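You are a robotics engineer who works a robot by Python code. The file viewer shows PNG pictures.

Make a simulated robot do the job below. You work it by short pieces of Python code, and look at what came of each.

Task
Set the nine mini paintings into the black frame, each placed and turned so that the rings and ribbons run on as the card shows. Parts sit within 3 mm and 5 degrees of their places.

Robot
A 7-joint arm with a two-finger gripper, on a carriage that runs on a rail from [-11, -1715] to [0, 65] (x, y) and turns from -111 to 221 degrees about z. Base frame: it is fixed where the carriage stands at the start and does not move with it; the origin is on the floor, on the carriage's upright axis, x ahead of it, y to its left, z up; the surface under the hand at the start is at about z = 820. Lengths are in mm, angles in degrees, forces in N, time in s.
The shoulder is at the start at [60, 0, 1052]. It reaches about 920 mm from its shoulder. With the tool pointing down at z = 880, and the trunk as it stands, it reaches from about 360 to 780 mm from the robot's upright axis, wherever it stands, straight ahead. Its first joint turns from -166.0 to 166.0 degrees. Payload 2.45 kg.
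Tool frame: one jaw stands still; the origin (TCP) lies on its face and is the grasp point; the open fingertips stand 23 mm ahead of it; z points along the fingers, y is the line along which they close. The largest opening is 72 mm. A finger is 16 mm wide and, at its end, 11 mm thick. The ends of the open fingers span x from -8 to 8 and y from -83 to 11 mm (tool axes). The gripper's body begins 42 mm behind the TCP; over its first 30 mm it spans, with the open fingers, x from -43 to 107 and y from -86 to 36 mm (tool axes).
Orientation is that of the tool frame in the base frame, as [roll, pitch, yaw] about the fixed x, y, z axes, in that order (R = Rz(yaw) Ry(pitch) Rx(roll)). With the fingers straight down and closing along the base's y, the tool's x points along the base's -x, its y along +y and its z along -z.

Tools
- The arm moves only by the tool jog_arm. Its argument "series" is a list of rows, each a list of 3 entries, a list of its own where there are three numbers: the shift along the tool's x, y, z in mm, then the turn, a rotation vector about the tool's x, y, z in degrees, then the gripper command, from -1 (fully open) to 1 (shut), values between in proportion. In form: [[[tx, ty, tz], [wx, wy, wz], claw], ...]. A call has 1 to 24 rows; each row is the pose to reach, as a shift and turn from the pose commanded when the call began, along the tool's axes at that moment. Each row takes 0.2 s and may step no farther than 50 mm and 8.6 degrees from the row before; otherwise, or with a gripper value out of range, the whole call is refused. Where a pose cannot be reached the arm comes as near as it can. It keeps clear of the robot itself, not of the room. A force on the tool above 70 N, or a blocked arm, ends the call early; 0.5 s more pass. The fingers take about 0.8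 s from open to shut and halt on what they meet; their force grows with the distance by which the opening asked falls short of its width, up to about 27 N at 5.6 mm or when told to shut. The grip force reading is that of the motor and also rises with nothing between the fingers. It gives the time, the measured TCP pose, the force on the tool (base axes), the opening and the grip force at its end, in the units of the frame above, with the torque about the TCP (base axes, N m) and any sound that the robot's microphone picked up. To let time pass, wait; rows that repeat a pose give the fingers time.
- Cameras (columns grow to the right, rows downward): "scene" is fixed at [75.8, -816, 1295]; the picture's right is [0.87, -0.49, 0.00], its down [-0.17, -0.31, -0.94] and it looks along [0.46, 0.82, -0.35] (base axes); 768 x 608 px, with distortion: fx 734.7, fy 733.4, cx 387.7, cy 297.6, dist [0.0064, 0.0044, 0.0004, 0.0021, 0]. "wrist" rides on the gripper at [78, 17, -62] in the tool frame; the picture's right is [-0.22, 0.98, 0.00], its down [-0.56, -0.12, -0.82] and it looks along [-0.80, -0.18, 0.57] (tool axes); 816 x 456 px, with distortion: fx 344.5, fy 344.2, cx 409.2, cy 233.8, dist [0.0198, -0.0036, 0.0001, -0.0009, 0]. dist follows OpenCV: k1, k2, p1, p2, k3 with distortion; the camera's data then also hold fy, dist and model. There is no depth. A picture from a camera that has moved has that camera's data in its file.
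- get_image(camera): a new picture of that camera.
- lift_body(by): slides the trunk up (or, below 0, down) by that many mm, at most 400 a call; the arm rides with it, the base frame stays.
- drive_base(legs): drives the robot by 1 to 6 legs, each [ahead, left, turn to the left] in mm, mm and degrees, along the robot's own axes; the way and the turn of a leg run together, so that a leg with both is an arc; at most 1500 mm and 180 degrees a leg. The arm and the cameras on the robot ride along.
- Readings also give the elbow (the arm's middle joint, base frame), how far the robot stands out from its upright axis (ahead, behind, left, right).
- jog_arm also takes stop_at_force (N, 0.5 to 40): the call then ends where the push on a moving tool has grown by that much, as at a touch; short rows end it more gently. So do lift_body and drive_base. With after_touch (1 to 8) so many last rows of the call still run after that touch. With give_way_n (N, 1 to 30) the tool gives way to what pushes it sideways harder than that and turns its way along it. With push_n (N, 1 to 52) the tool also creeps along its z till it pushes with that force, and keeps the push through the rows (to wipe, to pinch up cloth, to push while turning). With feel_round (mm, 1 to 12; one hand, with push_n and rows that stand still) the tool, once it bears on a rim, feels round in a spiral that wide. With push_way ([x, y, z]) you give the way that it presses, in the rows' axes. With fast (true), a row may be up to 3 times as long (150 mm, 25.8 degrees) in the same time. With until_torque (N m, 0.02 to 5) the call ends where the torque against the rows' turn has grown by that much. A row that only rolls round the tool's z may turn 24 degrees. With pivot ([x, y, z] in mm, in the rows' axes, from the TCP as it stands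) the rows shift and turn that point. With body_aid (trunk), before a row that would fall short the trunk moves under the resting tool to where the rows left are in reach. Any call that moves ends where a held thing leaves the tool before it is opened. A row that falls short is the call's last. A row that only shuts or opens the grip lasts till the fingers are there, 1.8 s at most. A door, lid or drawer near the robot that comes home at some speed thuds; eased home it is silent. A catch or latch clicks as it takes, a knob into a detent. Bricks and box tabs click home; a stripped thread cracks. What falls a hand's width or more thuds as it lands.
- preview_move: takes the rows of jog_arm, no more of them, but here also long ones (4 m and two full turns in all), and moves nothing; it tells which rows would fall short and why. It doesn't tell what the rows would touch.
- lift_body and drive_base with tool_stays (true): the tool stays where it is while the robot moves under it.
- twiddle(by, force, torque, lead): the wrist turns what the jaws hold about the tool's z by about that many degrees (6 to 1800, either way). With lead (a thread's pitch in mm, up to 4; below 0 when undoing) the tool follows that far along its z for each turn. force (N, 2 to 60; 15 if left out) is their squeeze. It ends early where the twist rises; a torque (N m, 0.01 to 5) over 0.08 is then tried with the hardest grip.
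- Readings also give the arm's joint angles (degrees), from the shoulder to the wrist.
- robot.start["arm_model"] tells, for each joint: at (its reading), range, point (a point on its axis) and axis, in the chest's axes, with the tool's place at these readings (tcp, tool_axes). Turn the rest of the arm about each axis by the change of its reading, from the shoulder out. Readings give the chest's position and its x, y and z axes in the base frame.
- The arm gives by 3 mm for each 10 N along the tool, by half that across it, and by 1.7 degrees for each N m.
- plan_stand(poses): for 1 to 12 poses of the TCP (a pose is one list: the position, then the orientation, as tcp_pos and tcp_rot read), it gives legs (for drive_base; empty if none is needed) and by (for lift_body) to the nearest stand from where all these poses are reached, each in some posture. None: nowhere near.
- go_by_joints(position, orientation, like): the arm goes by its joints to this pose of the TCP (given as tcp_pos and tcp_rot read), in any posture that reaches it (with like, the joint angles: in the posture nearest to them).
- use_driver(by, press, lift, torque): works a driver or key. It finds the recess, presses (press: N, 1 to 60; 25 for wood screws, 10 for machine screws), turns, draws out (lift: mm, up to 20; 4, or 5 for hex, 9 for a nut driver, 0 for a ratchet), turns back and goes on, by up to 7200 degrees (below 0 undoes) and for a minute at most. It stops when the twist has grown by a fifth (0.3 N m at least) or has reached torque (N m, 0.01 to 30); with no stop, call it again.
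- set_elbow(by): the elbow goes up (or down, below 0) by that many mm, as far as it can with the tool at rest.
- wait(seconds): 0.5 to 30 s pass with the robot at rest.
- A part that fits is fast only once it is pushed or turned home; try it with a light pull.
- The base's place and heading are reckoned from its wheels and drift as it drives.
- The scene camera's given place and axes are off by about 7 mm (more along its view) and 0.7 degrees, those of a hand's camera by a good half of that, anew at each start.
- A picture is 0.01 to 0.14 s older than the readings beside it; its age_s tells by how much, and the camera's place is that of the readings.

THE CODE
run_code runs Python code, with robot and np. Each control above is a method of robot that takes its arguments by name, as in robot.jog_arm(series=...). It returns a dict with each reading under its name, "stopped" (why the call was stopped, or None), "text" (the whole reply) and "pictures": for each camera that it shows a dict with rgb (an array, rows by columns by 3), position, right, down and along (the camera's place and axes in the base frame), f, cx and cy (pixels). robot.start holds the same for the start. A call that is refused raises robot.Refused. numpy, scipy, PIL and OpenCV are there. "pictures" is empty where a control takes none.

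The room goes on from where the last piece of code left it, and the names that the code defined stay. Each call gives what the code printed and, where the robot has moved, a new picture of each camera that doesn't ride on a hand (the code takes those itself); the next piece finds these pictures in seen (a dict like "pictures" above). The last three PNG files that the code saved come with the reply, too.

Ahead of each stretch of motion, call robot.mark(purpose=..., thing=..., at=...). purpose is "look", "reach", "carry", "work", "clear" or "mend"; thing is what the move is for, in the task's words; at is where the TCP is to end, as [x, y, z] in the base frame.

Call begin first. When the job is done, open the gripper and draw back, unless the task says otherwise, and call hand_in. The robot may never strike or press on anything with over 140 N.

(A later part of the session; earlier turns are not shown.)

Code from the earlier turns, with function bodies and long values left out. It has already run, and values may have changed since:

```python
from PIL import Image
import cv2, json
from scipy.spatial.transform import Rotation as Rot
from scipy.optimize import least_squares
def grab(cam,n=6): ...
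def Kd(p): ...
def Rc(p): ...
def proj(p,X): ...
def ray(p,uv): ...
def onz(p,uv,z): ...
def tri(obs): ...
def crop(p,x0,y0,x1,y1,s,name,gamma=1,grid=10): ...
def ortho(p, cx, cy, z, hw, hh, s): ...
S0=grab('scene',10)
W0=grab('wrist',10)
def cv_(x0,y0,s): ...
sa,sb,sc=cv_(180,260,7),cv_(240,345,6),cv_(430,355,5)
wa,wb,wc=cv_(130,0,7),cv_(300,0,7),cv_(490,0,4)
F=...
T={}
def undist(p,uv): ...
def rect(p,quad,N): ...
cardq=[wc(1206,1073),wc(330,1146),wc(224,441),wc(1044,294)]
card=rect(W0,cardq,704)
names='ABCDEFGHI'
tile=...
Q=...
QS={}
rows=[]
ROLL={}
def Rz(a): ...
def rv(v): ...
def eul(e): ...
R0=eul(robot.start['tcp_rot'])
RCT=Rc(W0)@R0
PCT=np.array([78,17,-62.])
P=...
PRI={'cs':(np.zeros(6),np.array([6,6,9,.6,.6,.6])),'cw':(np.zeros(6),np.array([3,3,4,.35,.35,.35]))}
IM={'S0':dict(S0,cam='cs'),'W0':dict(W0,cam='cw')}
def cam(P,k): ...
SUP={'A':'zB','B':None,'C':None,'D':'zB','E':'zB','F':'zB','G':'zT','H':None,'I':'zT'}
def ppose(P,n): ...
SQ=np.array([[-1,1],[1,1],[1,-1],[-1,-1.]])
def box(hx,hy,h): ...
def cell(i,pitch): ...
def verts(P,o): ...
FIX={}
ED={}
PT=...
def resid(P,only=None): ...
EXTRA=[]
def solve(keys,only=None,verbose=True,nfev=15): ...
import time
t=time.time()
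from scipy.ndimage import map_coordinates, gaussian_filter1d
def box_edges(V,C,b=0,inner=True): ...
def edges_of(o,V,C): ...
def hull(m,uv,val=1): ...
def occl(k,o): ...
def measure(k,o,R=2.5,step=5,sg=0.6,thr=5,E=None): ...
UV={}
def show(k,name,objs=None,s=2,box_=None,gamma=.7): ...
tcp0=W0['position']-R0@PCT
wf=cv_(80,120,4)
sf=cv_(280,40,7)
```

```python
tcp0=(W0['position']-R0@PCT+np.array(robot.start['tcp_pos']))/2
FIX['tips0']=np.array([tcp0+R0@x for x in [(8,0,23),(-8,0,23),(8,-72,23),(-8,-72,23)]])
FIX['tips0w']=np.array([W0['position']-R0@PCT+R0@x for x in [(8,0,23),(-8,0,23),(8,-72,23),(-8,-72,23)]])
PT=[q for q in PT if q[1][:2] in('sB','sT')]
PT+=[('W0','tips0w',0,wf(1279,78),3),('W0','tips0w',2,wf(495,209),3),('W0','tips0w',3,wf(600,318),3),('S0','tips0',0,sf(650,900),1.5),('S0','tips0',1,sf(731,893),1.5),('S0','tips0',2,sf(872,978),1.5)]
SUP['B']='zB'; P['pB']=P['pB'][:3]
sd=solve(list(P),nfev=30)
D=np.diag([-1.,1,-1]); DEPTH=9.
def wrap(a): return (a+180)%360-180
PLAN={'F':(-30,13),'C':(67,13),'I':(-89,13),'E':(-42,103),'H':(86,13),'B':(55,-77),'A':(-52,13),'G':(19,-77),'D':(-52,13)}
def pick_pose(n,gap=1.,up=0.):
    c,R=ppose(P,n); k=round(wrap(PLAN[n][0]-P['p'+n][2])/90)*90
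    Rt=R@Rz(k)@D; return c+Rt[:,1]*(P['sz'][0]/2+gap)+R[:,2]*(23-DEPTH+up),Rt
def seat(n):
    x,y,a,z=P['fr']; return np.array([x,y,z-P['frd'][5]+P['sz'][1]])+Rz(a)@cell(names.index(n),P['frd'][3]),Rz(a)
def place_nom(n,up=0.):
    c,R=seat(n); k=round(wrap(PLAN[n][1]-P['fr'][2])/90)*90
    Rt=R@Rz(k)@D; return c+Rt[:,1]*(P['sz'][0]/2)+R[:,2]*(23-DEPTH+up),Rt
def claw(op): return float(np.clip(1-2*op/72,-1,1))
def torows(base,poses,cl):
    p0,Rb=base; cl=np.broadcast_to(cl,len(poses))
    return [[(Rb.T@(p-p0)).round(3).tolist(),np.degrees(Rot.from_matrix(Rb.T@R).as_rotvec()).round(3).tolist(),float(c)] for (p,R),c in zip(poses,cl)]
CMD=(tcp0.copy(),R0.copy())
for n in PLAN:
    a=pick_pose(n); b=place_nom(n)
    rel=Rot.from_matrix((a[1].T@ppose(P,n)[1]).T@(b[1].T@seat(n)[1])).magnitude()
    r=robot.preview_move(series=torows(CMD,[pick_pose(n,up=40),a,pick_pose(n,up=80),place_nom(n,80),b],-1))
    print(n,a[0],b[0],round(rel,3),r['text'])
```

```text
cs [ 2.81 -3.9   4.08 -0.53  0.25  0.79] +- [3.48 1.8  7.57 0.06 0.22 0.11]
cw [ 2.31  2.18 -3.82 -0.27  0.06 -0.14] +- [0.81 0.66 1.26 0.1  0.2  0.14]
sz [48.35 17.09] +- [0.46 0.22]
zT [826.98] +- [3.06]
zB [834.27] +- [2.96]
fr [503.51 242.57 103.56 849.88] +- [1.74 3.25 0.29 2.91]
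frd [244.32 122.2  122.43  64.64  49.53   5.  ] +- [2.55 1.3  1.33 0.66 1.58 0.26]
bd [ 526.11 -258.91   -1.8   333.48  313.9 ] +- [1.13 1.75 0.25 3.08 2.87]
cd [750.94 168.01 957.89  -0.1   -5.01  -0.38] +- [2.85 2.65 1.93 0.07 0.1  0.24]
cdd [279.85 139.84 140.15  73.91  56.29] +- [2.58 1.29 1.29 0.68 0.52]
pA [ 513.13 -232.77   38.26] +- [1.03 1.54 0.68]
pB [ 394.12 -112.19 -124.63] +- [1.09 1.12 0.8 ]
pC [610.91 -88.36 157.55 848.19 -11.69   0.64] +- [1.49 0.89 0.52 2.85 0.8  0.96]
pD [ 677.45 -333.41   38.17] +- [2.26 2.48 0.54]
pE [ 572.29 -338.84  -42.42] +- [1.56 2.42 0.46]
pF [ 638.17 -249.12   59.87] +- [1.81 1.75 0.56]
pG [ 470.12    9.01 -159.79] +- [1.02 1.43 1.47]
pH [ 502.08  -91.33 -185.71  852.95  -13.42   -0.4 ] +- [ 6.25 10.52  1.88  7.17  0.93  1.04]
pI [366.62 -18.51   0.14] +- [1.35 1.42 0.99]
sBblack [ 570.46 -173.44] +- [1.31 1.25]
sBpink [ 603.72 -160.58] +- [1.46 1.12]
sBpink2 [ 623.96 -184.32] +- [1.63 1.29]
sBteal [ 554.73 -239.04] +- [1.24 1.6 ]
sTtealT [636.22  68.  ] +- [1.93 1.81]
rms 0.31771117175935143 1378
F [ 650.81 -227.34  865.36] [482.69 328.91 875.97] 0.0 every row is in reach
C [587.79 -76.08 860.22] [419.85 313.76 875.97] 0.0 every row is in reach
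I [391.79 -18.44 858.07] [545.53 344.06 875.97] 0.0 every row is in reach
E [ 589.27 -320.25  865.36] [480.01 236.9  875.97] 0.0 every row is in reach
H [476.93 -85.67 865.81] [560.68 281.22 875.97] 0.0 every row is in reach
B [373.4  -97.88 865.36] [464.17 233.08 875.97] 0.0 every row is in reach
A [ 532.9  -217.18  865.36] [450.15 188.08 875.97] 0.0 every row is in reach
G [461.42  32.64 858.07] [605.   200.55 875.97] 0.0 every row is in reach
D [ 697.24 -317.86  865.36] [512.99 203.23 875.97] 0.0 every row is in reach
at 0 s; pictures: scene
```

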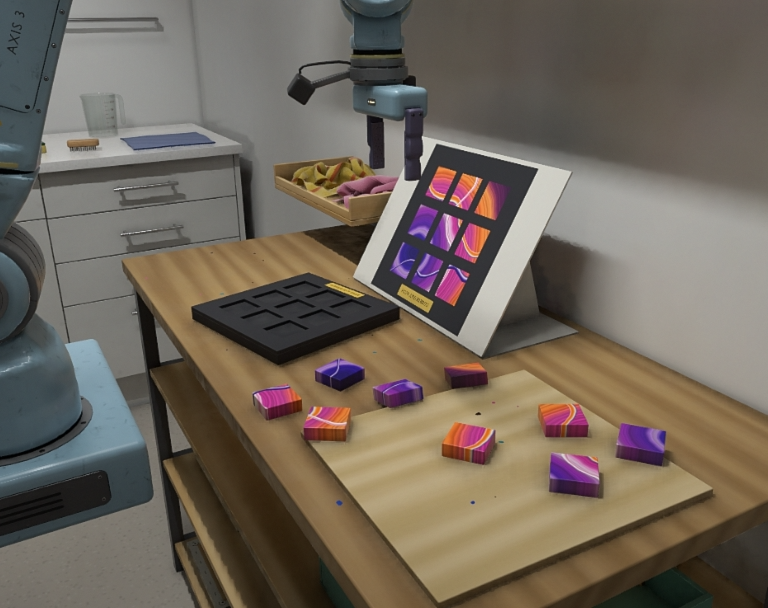

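```python
def slerp(Ra,Rb,s,dyaw=None):
    w=Rot.from_matrix(Rb@Ra.T).as_rotvec(); return Rot.from_rotvec(w*s).as_matrix()@Ra
def path(a,b,h0=90,h1=90,l0=0,l1=0,vmax=46,wmax=8.2,d0=None,d1=None,ramp=3):
    (p0,Ra),(p1,Rb)=a,b; d0=-Ra[:,2] if d0 is None else np.array(d0,float); d1=-Rb[:,2] if d1 is None else np.array(d1,float)
    q0=p0+d0*l0; q1=p1+d1*l1; t=np.linspace(0,1,400)[:,None]
    B=(1-t)**3*q0+3*t*(1-t)**2*(q0+d0*h0)+3*t*t*(1-t)*(q1+d1*h1)+t**3*q1
    u=np.linspace(0,1,20)[:,None]
    X=np.vstack([p0+(q0-p0)*u,B,q1+(p1-q1)*u]); s=np.r_[np.zeros(20),(3*t**2-2*t**3).ravel(),np.ones(20)]
    ang=np.degrees(Rot.from_matrix(Rb@Ra.T).magnitude())
    cost=np.r_[0,np.cumsum(np.maximum(np.linalg.norm(np.diff(X,axis=0),axis=1)/vmax,np.diff(s)*ang/wmax)+1e-9)]
    for rp in range(ramp,-1,-1):
        for N in range(1,60):
            i=np.arange(N); v=np.minimum(1,np.minimum(i+1,N-i)/(rp+1))
            if v.sum()>=cost[-1]: break
        if N<=24: break
    cc=np.cumsum(v)/v.sum()*cost[-1]
    return [(np.array([np.interp(c,cost,X[:,j]) for j in range(3)]),slerp(Ra,Rb,np.interp(c,cost,s))) for c in cc]
LOG=[]
def meas(r): return np.array(r['tcp_pos']),eul(r['tcp_rot'])
def go(poses,cl,**kw):
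    global CMD,last
    r=robot.jog_arm(series=torows(CMD,poses,cl),**kw); last=r
    m=meas(r); err=m[0]-poses[-1][0]; er=np.degrees(Rot.from_matrix(m[1]@poses[-1][1].T).as_rotvec())
    CMD=(poses[-1][0].copy(),poses[-1][1].copy()) if not r['stopped'] else m
    LOG.append((CMD,{k:v for k,v in r.items() if k!='pictures'}))
    print(f"t={r['time_s']} rows={len(poses)} tcp={r['tcp_pos']} {r['tcp_rot']} err={err} {er} F={r['force']} T={r['torque']} op={r['opening']} gf={r['grasp_force']} q={r['joint angles']} stop={r['stopped']}",[l for l in r['text'].split('\n') if 'sound' in l or 'heard' in l])
    return r
def snap(k,**kw):
    p=grab('wrist',4); IM[k]=dict(p,cam='cw',opening=last['opening'],cmd=CMD,tcp=meas(last),**kw)
    Rt=Rc(p).T@RCT; pt=p['position']-Rt@PCT
    print(k,'cam-derived tcp minus cmd',pt-CMD[0],np.degrees(Rot.from_matrix(Rt@CMD[1].T).as_rotvec()),'minus reading',pt-meas(last)[0])
OP=62
tgt=pick_pose('F',gap=3,up=38)
robot.mark(purpose='reach',thing='mini painting for the middle row, right',at=pick_pose('F')[0].round().tolist())
ps=path(CMD,tgt,h0=0,h1=90)
r=go(ps,claw(OP)); print(r['text'])
snap('hF')
show('hF','a.png',objs=['bd','cd','pF','pD'])
```

```text
t=2.7 rows=11 tcp=[652.6, -225.3, 901.5] [-179.9, -0.1, 149.9] err=[ 0.79  0.31 -1.86] [-0.04  0.14  0.03] F=[0.0, 0.0, -0.2] T=[-0.05, -0.02, 0.02] op=62.1 gf=0.1 q=[18.5, 55.3, -4.3, 72.7, -12.1, 61.3, -10.1] stop=None []
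time_s: 2.7
tcp_pos: [652.6, -225.3, 901.5]
tcp_rot: [-179.9, -0.1, 149.9]
force: [0.0, 0.0, -0.2]
torque: [-0.05, -0.02, 0.02]
opening: 62.1
grasp_force: 0.1
joint angles: [18.5, 55.3, -4.3, 72.7, -12.1, 61.3, -10.1]
elbow: [393.5, -114.4, 1249.6]
joints allow a turn about the tool's z of: [270.0, -190.0]
trunk travel left (down, up): [-535.0, 55.0]
robot x, y, heading: [-0.7, 0.4, 0.2]
stands out: [717.0, 228.0, 276.0, 1926.0]
chest position: [-0.2, -1.1, 1052.5]
chest axes: [[1.0, 0.0, 0.0001], [0.0, 1.0, 0.0], [-0.0001, 0.0, 1.0]]
hF cam-derived tcp minus cmd [1.64 1.12 0.32] [-0.08  0.19  0.15] minus reading [0.86 0.8  2.18]
at 3 s; pictures: scene, a.png
```

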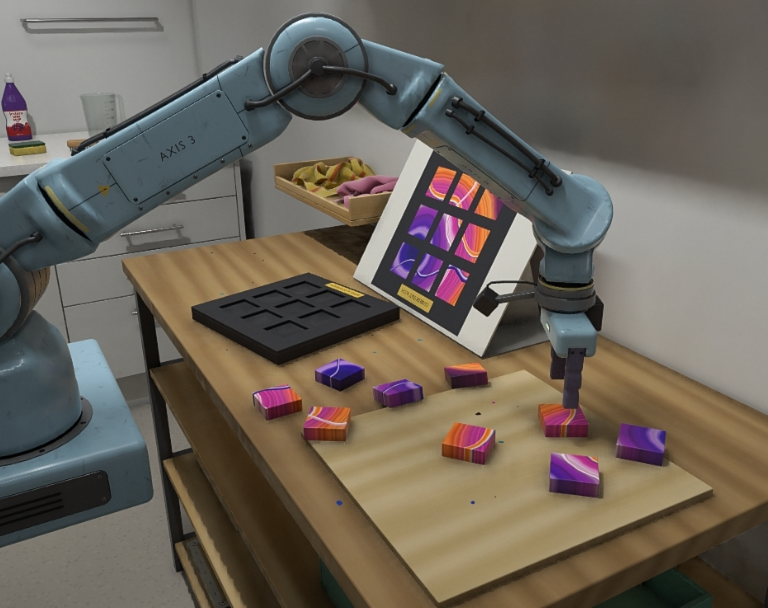

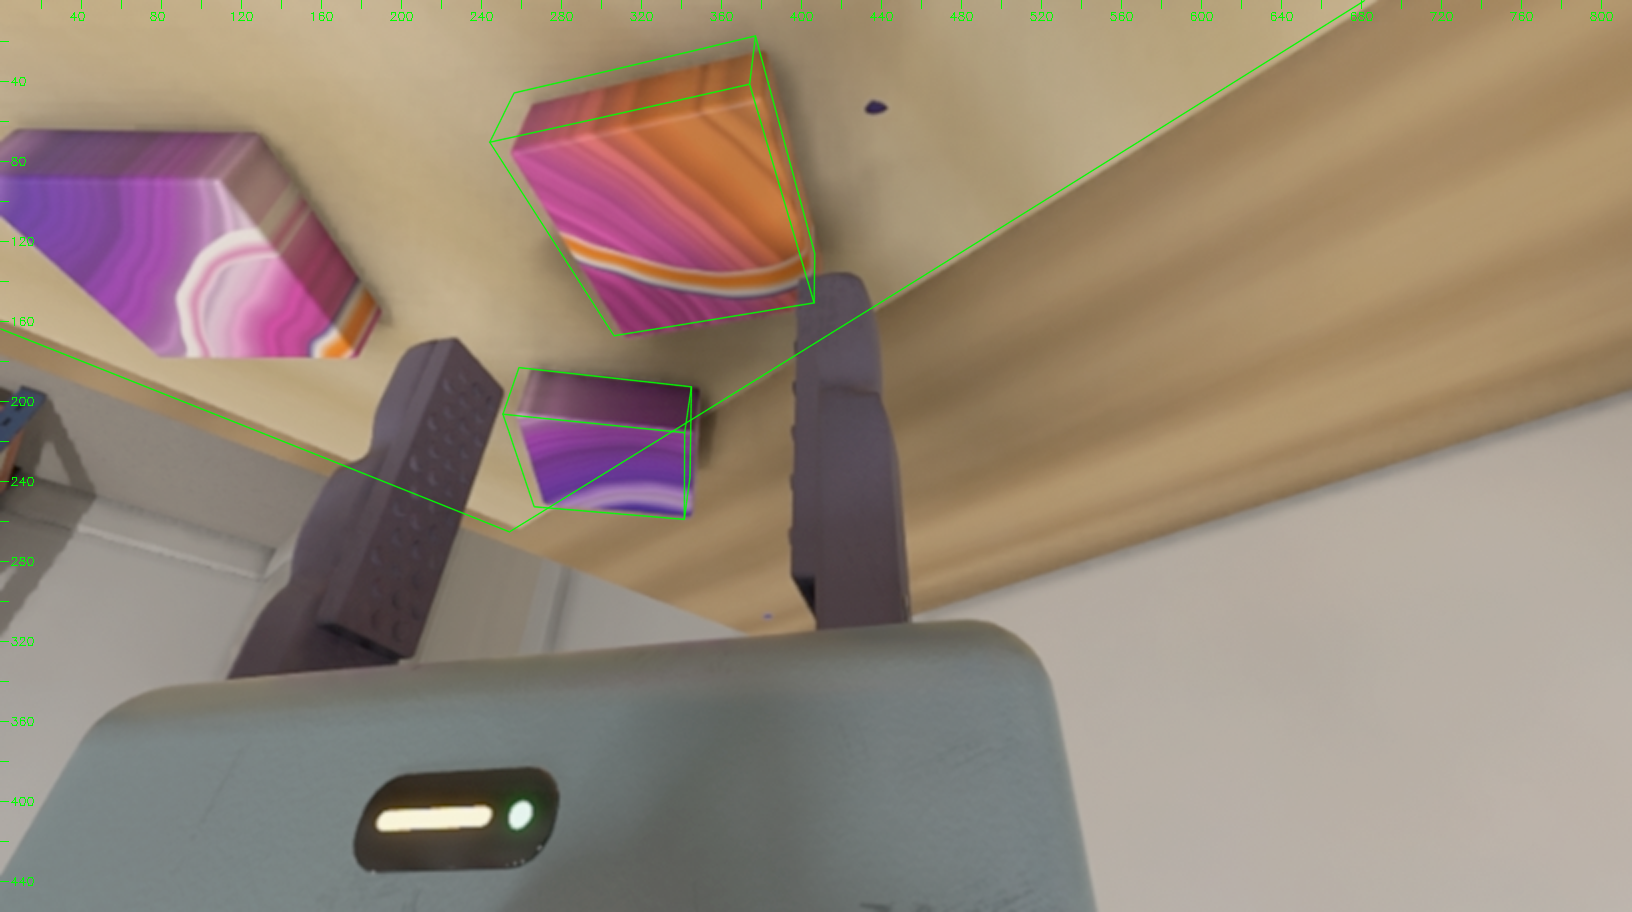

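```python
for i in range(3):
    w=robot.get_image(camera='wrist'); print([k for k in w],w['pictures']['wrist']['position'],w['pictures']['wrist']['along']*100)
def addn(k,sp=.7,sr=.1):
    P['n_'+k]=np.zeros(6); PRI['n_'+k]=(np.zeros(6),np.array([sp]*3+[sr]*3))
addn('W0'); addn('hF')
def prealign(k,objs,Rs=(12,6,3,2)):
    pr=PRI['n_'+k]; PRI['n_'+k]=(np.zeros(6),np.array([8]*3+[.5]*3))
    for R in Rs:
        for o in objs: measure(k,o,R=R,sg=max(.6,R/3))
        solve(['n_'+k],only=lambda kk,o:kk==k,verbose=False)
    print('prealign',P['n_'+k]); PRI['n_'+k]=pr
prealign('hF',['bd','pF','pD','pE'])
for n in 'BGHI':
    for i in range(4): PT.append(('S0','p'+n,i,QS[n][i],.7))
t=time.time(); sd=solve(list(P),nfev=30); print(time.time()-t)
show('hF','a.png')
S1=grab('scene',6); crop(S1,520,310,620,445,7,'b.png',gamma=.6)
```

```text
['stopped', 'text', 'taken', 'pictures'] [ 594.6 -170.7  965.8] [ 60.01 -55.66 -57.46]
['stopped', 'text', 'taken', 'pictures'] [ 594.6 -170.7  965.8] [ 60.01 -55.66 -57.46]
['stopped', 'text', 'taken', 'pictures'] [ 594.6 -170.7  965.8] [ 60.01 -55.66 -57.46]
prealign [-4.17  1.3   2.36 -0.07 -0.22  0.06]
cs [ 5.12 -2.17 -6.06 -0.53  0.14  0.7 ] +- [2.86 1.23 2.7  0.06 0.19 0.09]
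cw [ 1.92  1.79 -4.97 -0.39  0.16 -0.2 ] +- [0.79 0.74 1.07 0.1  0.17 0.13]
sz [48.88 17.39] +- [0.19 0.12]
zT [823.1] +- [1.37]
zB [830.57] +- [1.26]
fr [503.38 245.92 103.74 846.28] +- [1.65 1.7  0.25 1.41]
frd [246.93 123.7  124.03  65.4   50.16   5.06] +- [1.47 0.79 0.82 0.36 1.54 0.26]
bd [ 527.64 -261.19   -1.62  337.77  317.44] +- [0.83 0.89 0.2  1.19 1.06]
cd [754.06 171.51 955.67  -0.12  -5.08  -0.24] +- [1.66 1.49 1.04 0.07 0.09 0.2 ]
cdd [283.31 141.56 141.86  74.82  56.99] +- [0.99 0.49 0.49 0.25 0.2 ]
pA [ 514.42 -234.79   38.5 ] +- [0.8  0.85 0.66]
pB [ 393.61 -113.38 -124.72] +- [0.78 1.   0.65]
pC [613.04 -88.38 157.67 844.72 -11.79   0.61] +- [0.95 0.88 0.51 1.26 0.79 0.96]
pD [ 681.08 -336.24   37.99] +- [1.19 1.22 0.37]
pE [ 574.57 -342.07  -42.54] +- [1.02 1.06 0.28]
pF [ 641.2  -250.91   59.97] +- [0.98 0.99 0.26]
pG [ 470.24    9.56 -160.26] +- [1.01 1.18 0.91]
pH [ 508.92  -81.48 -183.52  843.15  -13.16   -0.55] +- [4.27 7.2  0.97 4.66 0.67 0.76]
pI [365.56 -18.54   0.81] +- [0.95 1.22 0.74]
sBblack [ 572.34 -174.59] +- [0.94 0.98]
sBpink [ 605.98 -161.49] +- [0.9  0.89]
sBpink2 [ 626.53 -185.47] +- [0.94 0.94]
sBteal [ 556.59 -240.99] +- [0.86 0.89]
sTtealT [638.32  69.89] +- [1.4  1.26]
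n_W0 [0.36 0.32 0.16 0.   0.02 0.03] +- [0.62 0.61 0.63 0.08 0.08 0.08]
n_hF [-0.45  0.02  0.01 -0.04 -0.04 -0.01] +- [0.62 0.61 0.63 0.08 0.08 0.08]
rms 0.34380802901647367 1606
0.940070390701294
at 3 s; pictures: a.png, b.png
```

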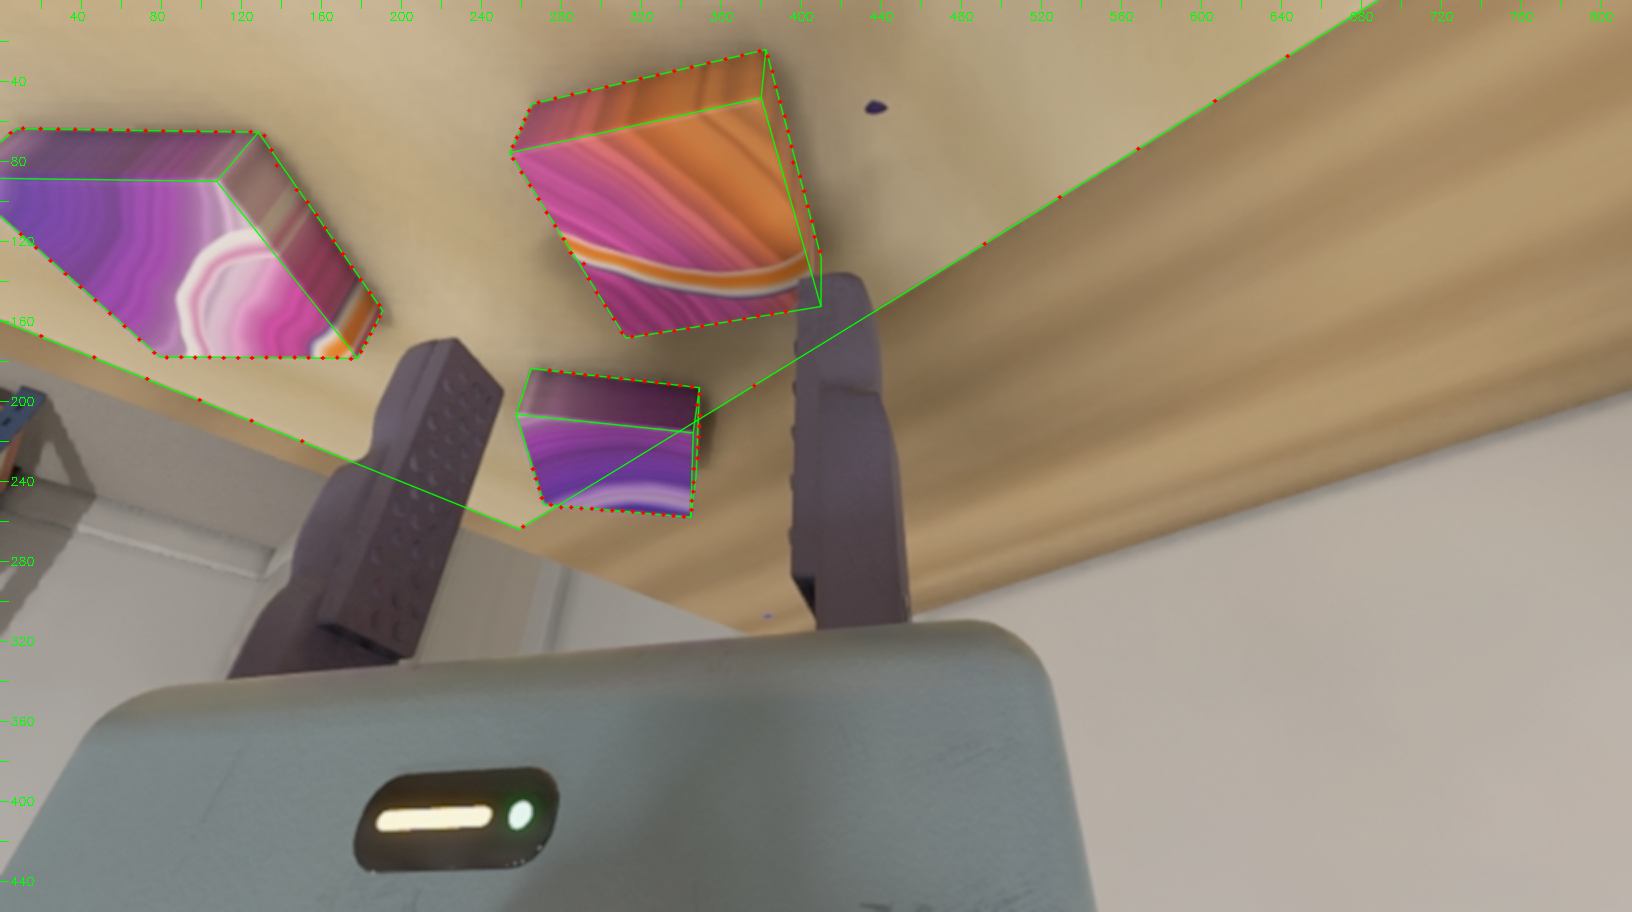

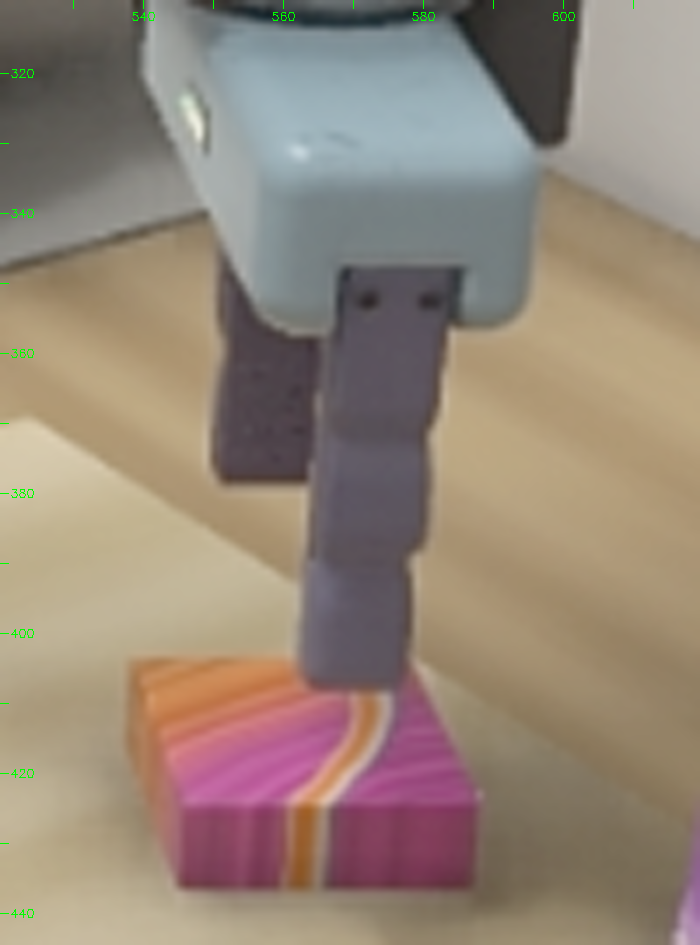

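```python
def toolpose(k,P_=None):
    P_=P_ or P; p=IM[k]; d=P_['n_'+k]; Rt=rv(d[3:])@Rc(p).T@RCT; return p['position']+d[:3]-Rt@PCT,Rt
def tocmd(k,pose):
    pt,Rt=toolpose(k); pc,Rcm=IM[k]['cmd']; return pose[0]-pt+pc, pose[1]@Rt.T@Rcm
def line(a,b,fr):
    return [(a[0]+(b[0]-a[0])*f,slerp(a[1],b[1],f)) for f in fr]
def down(a,b,fz,fl):
    ax=b[1][:,2]; d=b[0]-a[0]; dz=ax*(d@ax); dl=d-dz
    return [(a[0]+dz*u+dl*v,slerp(a[1],b[1],v)) for u,v in zip(fz,fl)]
g=tocmd('hF',pick_pose('F',gap=1.5)); print(g[0]-CMD[0])
r=go(down(CMD,g,[.2,.55,.85,1],[.5,.9,1,1]),claw(OP))
snap('gF'); addn('gF')
show('gF','a.png',objs=['bd','pE','pF','pD'])
S2=grab('scene',6); crop(S2,520,340,620,445,7,'b.png',gamma=.6)
```

```text
[  1.14  -3.92 -41.81]
t=3.9 rows=4 tcp=[653.8, -228.2, 869.8] [179.9, 0.3, 150.0] err=[0.84 1.34 8.25] [-0.19 -0.15  0.17] F=[1.0, 2.1, 17.9] T=[0.07, 0.01, 0.0] op=62.1 gf=0.0 q=[19.0, 58.3, -3.9, 72.5, -10.8, 57.3, -9.2] stop=None []
gF cam-derived tcp minus cmd [ 1.58  1.78 10.55] [-0.2  -0.16  0.21] minus reading [0.73 0.44 2.3 ]
at 4 s; pictures: scene, a.png, b.png
```

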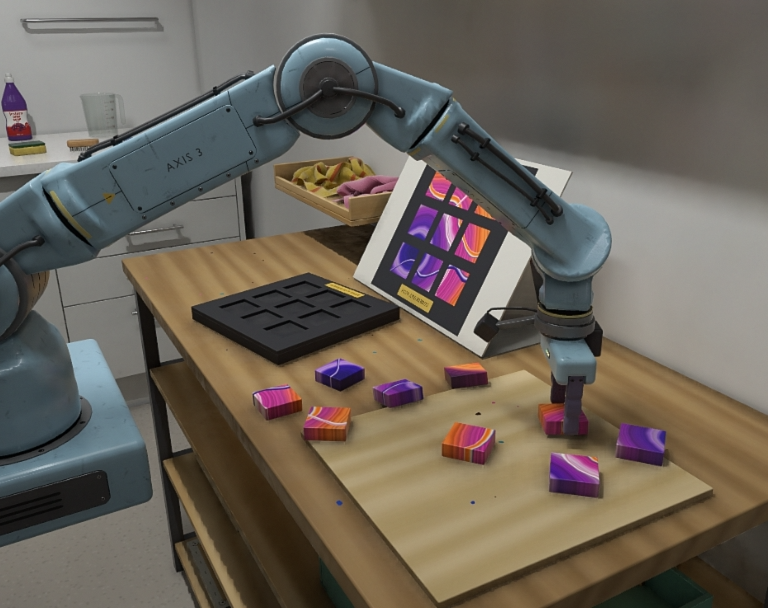

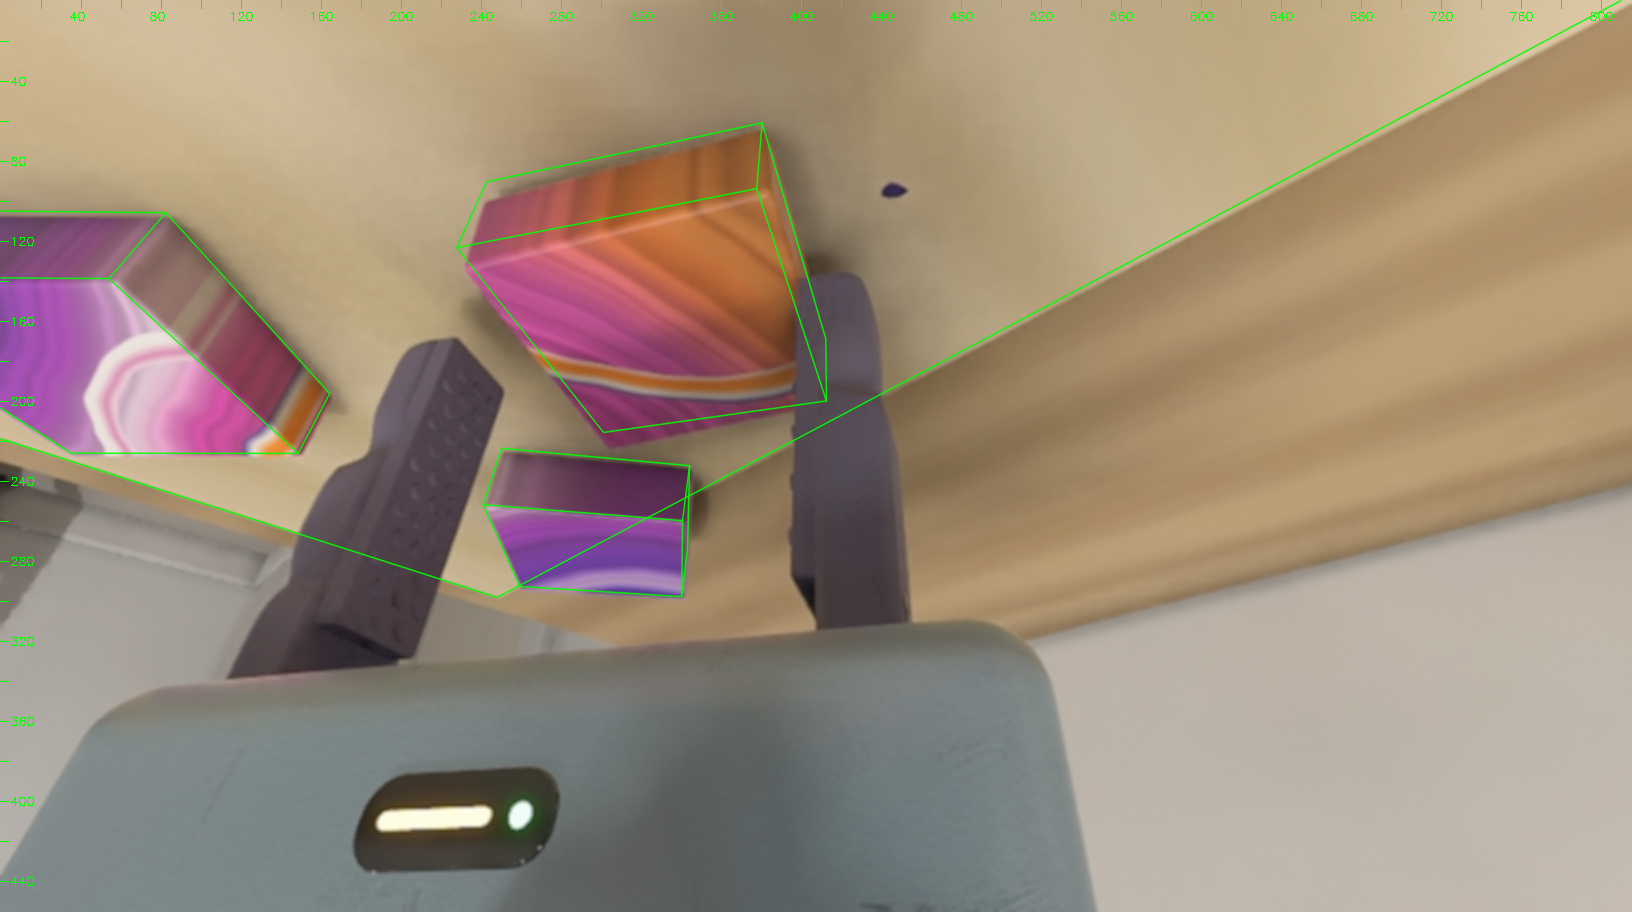

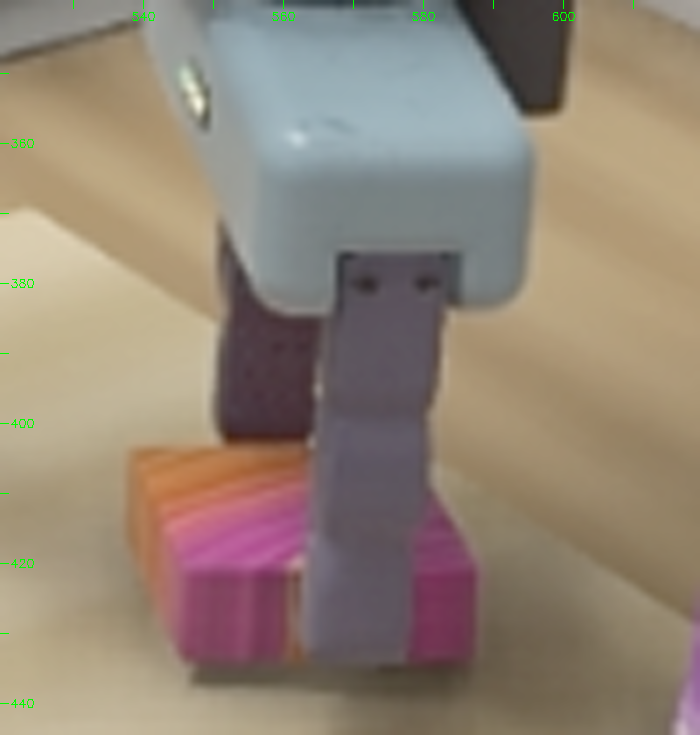

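```python
IM['S2']=dict(S2,cam='cs',vis='',mask=[[(560,370),(585,370),(580,437),(561,437)]]); IM['gF']['vis']='DE'
SUP['X']=None; c,R=ppose(P,'F'); P['pX']=np.array([c[0],c[1],P['pF'][2],c[2]+2,-4,2.5])
IM['gF']['mask']=[[(230,130),(242,98),(385,62),(415,150),(415,210),(302,226)]]
prealign('gF',['bd','pD','pE'],Rs=(4,2))
IM['gF']['mask']=[]
for R_ in (8,4,2):
    measure('gF','pX',R=R_,sg=max(.6,R_/3)); measure('S2','pX',R=min(R_,2.5),sg=max(.6,R_/3)); solve(['pX'],only=lambda k,o:o=='pX',verbose=R_==2)
sd=solve(list(P),nfev=30,verbose=False)
for k in ('cw','cs','sz','zT','zB','pF','pX','n_W0','n_hF','n_gF'): print(k,P[k],sd[k])
pt,Rt=toolpose('gF'); print((verts(P,'pX')-pt)@Rt)
show('gF','a.png',box_=(180,40,480,260),s=5)
c=cam(P,'S2'); im=crop(c,520,340,620,445,9,None,gamma=.6)
for x in [(8,0,23),(-8,0,23),(8,-62,23),(-8,-62,23),(8,-73,23),(-8,-73,23)]:
    u=proj(c,pt+Rt@x); cv2.circle(im,tuple(((u-[520,340]+.5)*9).astype(int).tolist()),3,(0,255,0),-1)
Image.fromarray(im).save('b.png')
```

```text
prealign [-0.7   0.54 -0.57 -0.11  0.03  0.01]
pX [ 642.24 -249.28   59.57  849.81   -4.33    3.24] +- [0.08 0.14 0.26 0.14 0.38 0.4 ]
rms 0.34874291822187137 72
cw [ 1.83  1.51 -5.04 -0.43  0.17 -0.24] [0.75 0.7  1.06 0.08 0.17 0.12]
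cs [ 5.33 -2.37 -6.25 -0.54  0.13  0.68] [2.73 1.2  2.31 0.06 0.18 0.08]
sz [48.88 17.42] [0.16 0.09]
zT [823.11] [1.25]
zB [830.63] [1.14]
pF [ 641.39 -251.01   59.99] [0.91 0.95 0.25]
pX [ 642.4  -249.45   59.59  849.9    -4.3     3.24] [0.91 0.96 0.33 1.11 0.38 0.41]
n_W0 [0.5  0.3  0.24 0.02 0.03 0.01] [0.59 0.6  0.62 0.07 0.08 0.07]
n_hF [-0.15 -0.12  0.21 -0.02 -0.05 -0.01] [0.49 0.47 0.47 0.07 0.07 0.07]
n_gF [-0.43  0.24 -0.3  -0.05  0.02  0.02] [0.5  0.48 0.5  0.07 0.07 0.07]
[[ 23.95 -48.96  19.22]
 [ 23.6   -0.3   23.82]
 [-25.27  -0.73  24.62]
 [-24.92 -49.39  20.02]
 [ 24.25 -50.6   36.56]
 [ 23.9   -1.93  41.15]
 [-24.97  -2.36  41.96]
 [-24.62 -51.03  37.36]]
at 4 s; pictures: a.png, b.png
```

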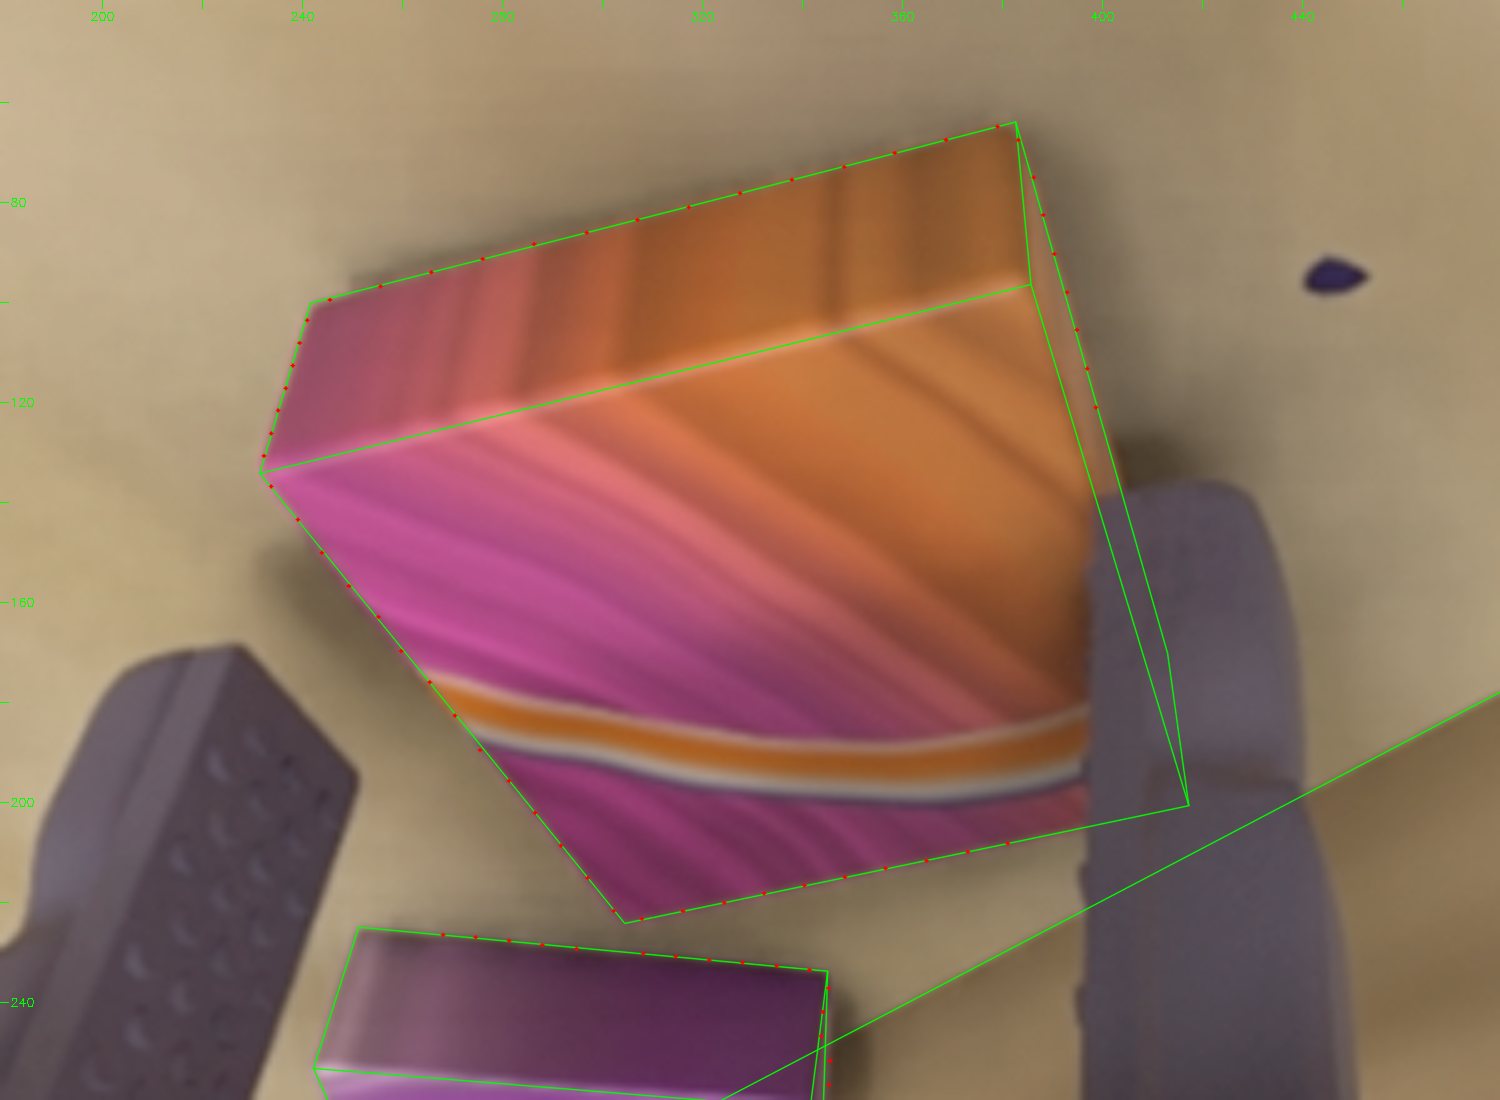

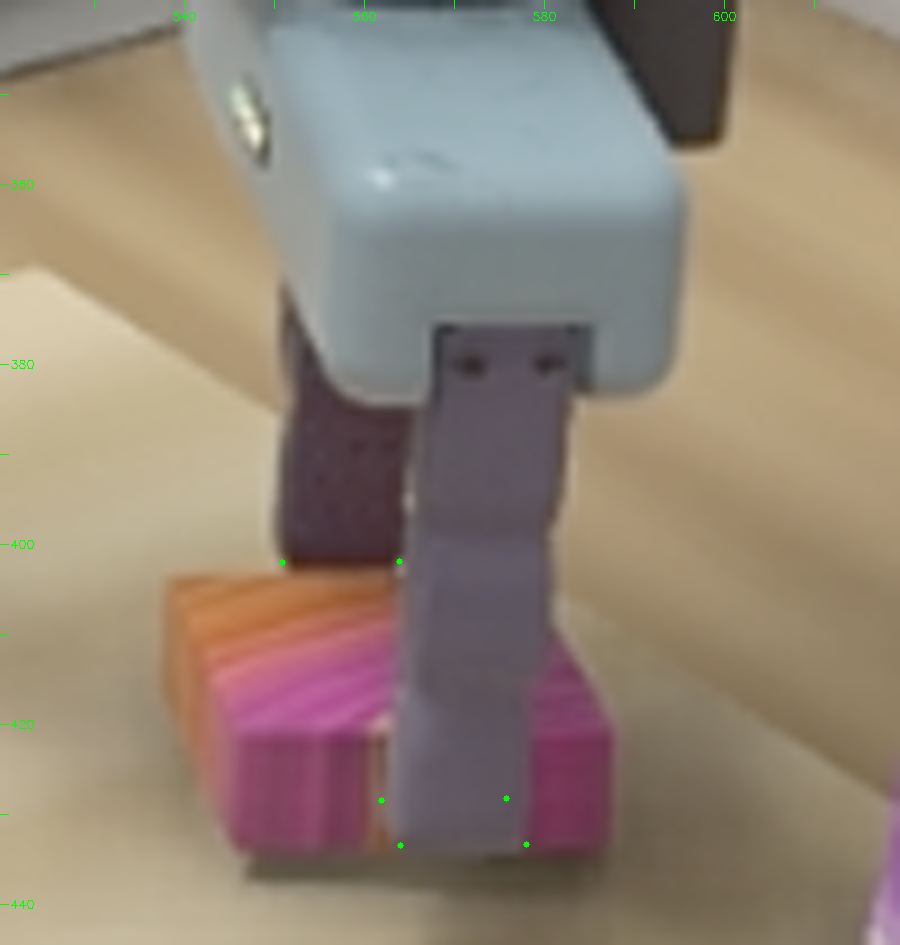

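```python
def rel(base,d): return base[0]+base[1]@np.array(d,float),base[1]
robot.mark(purpose='mend',thing='mini painting for the middle row, right',at=pick_pose('F',gap=5)[0].round().tolist())
b=CMD
r=go([rel(b,d) for d in [(0,0,-7),(0,.8,-13),(0,3.5,-13),(0,3.5,-8),(0,3.5,-3),(0,3.5,0)]],claw(OP))
snap('gF2',vis='DE'); addn('gF2')
show('gF2','a.png',objs=['bd','pE','pF','pD'])
```

```text
t=5.6 rows=6 tcp=[654.4, -224.7, 860.2] [-179.9, -0.1, 150.0] err=[-0.32  1.81 -1.36] [-0.16  0.29  0.17] F=[1.0, -0.5, 0.1] T=[-0.01, -0.02, -0.02] op=62.1 gf=0.0 q=[18.7, 59.1, -4.0, 72.4, -10.7, 57.0, -8.8] stop=None []
gF2 cam-derived tcp minus cmd [-0.4   2.14  0.18] [-0.05  0.33  0.23] minus reading [-0.09  0.33  1.54]
at 6 s; pictures: scene, a.png
```

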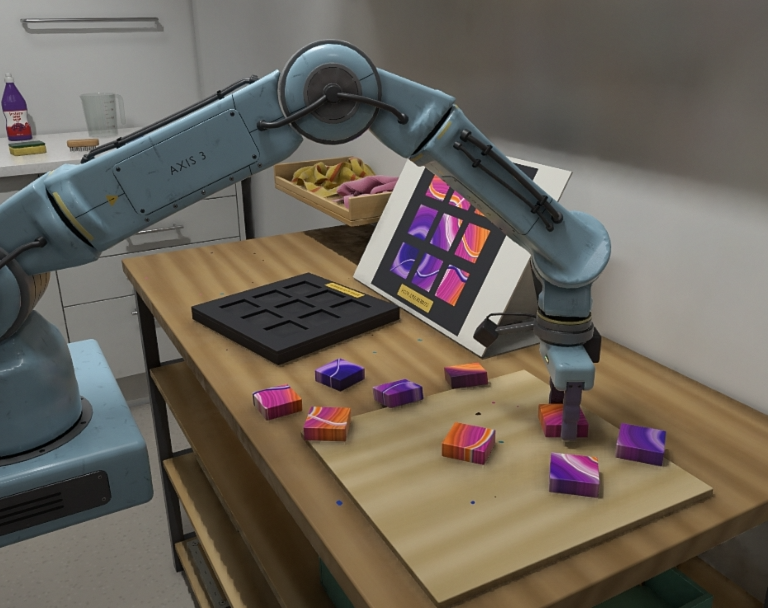

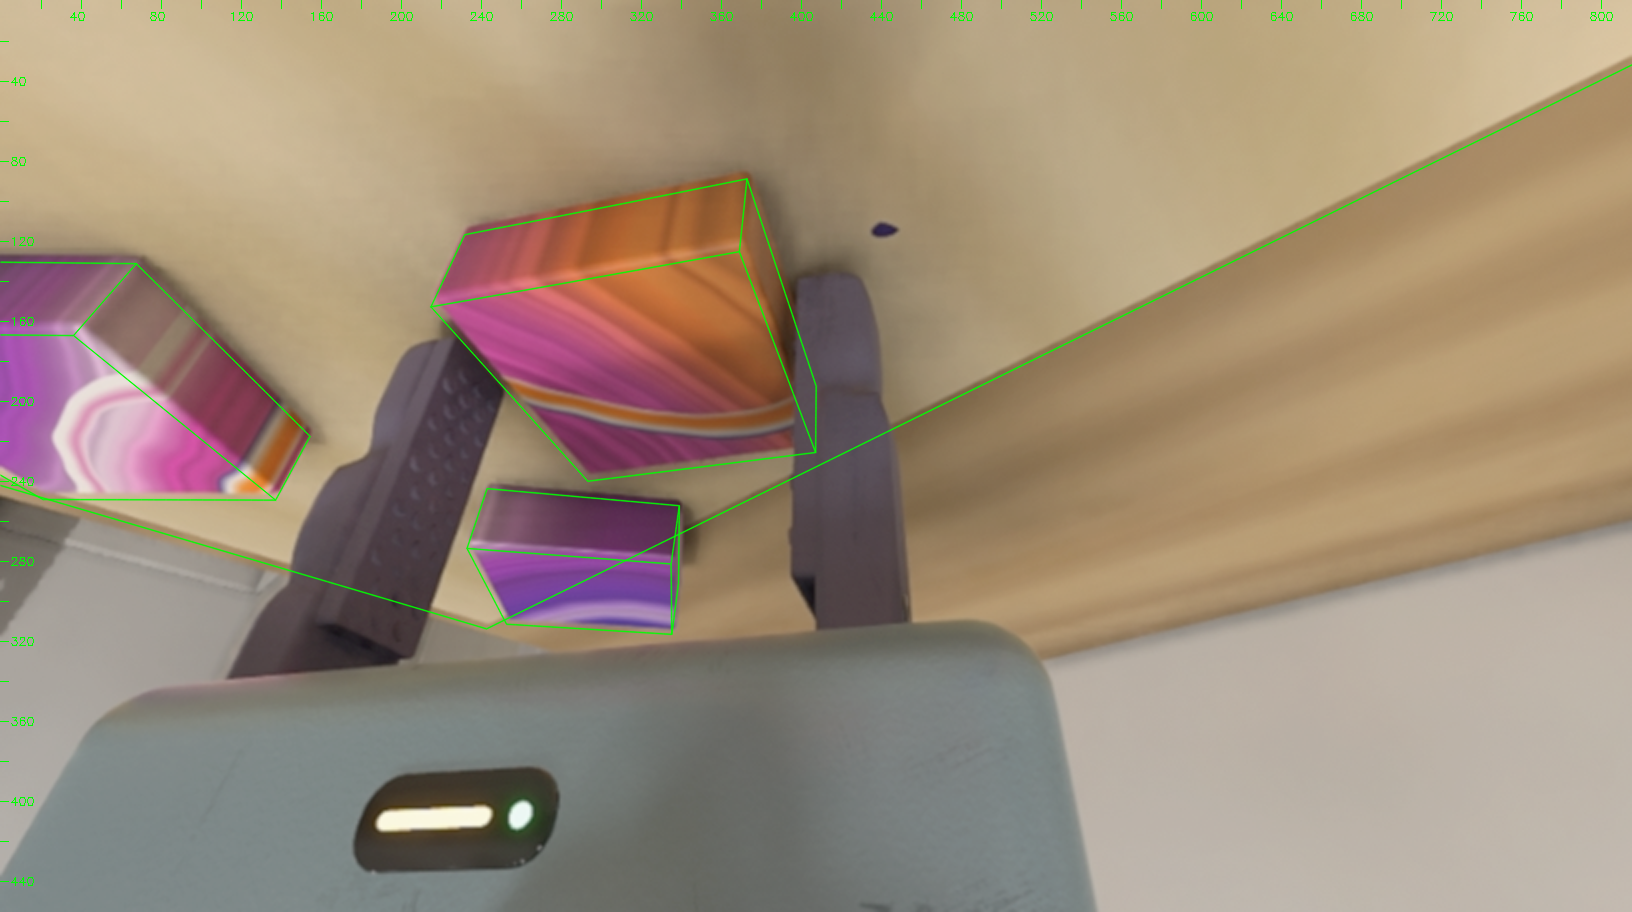

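```python
IM['gF2']['vis']='DEF'
prealign('gF2',['bd','pD','pE'],Rs=(6,3,2))
sd=solve(list(P),nfev=30,verbose=False)
SUP['Y']='zB'; P['pY']=P['pF'].copy(); IM['gF2']['vis']='DE'
for R_ in (5,2): measure('gF2','pY',R=R_); solve(['pY'],only=lambda k,o:o=='pY',verbose=R_==2)
pt,Rt=toolpose('gF2'); Vt=(verts(P,'pY')-pt)@Rt; print(Vt, P['n_gF2'], pt-CMD[0])
gap=-Vt[[1,2],1].mean(); dx=Vt[:4,0].mean(); dz=Vt[:4,2].mean()-(23-DEPTH)
print(gap,dx,dz)
robot.mark(purpose='reach',thing='mini painting for the middle row, right',at=pick_pose('F')[0].round().tolist())
g=rel(CMD,(0,-(gap-2),float(np.clip(dz,-1,1))))
r=go([g,g],[claw(55),1])
snap('cF',vis='DE',held='F'); addn('cF')
show('cF','a.png',objs=['bd','pE','pY','pD'])
```

```text
prealign [ 0.65 -0.89  0.76 -0.13 -0.03 -0.14]
pY [ 641.64 -251.18   59.91] +- [0.04 0.07 0.16]
rms 0.3280741655635983 47
[[ 22.68 -53.42  14.77]
 [ 22.59  -4.5   14.73]
 [-26.33  -4.59  14.62]
 [-26.24 -53.51  14.66]
 [ 22.64 -53.4   32.2 ]
 [ 22.55  -4.48  32.16]
 [-26.37  -4.58  32.05]
 [-26.28 -53.5   32.09]] [ 0.27 -0.67  0.68 -0.06 -0.04 -0.04] [-0.13  1.36  0.95]
4.545648830058364 -1.8250318265515144 0.6957395767055061
t=6.7 rows=2 tcp=[652.4, -228.9, 860.7] [179.6, 0.0, 150.0] err=[-1.04 -0.19 -0.16] [ 0.22 -0.05  0.17] F=[-0.8, 0.5, -0.2] T=[0.0, 0.03, 0.01] op=48.4 gf=26.8 q=[19.2, 59.0, -3.7, 72.7, -10.4, 56.7, -9.3] stop=None []
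cF cam-derived tcp minus cmd [0.32 0.95 0.06] [ 0.25 -0.    0.32] minus reading [1.36 1.13 0.21]
at 7 s; pictures: scene, a.png
```

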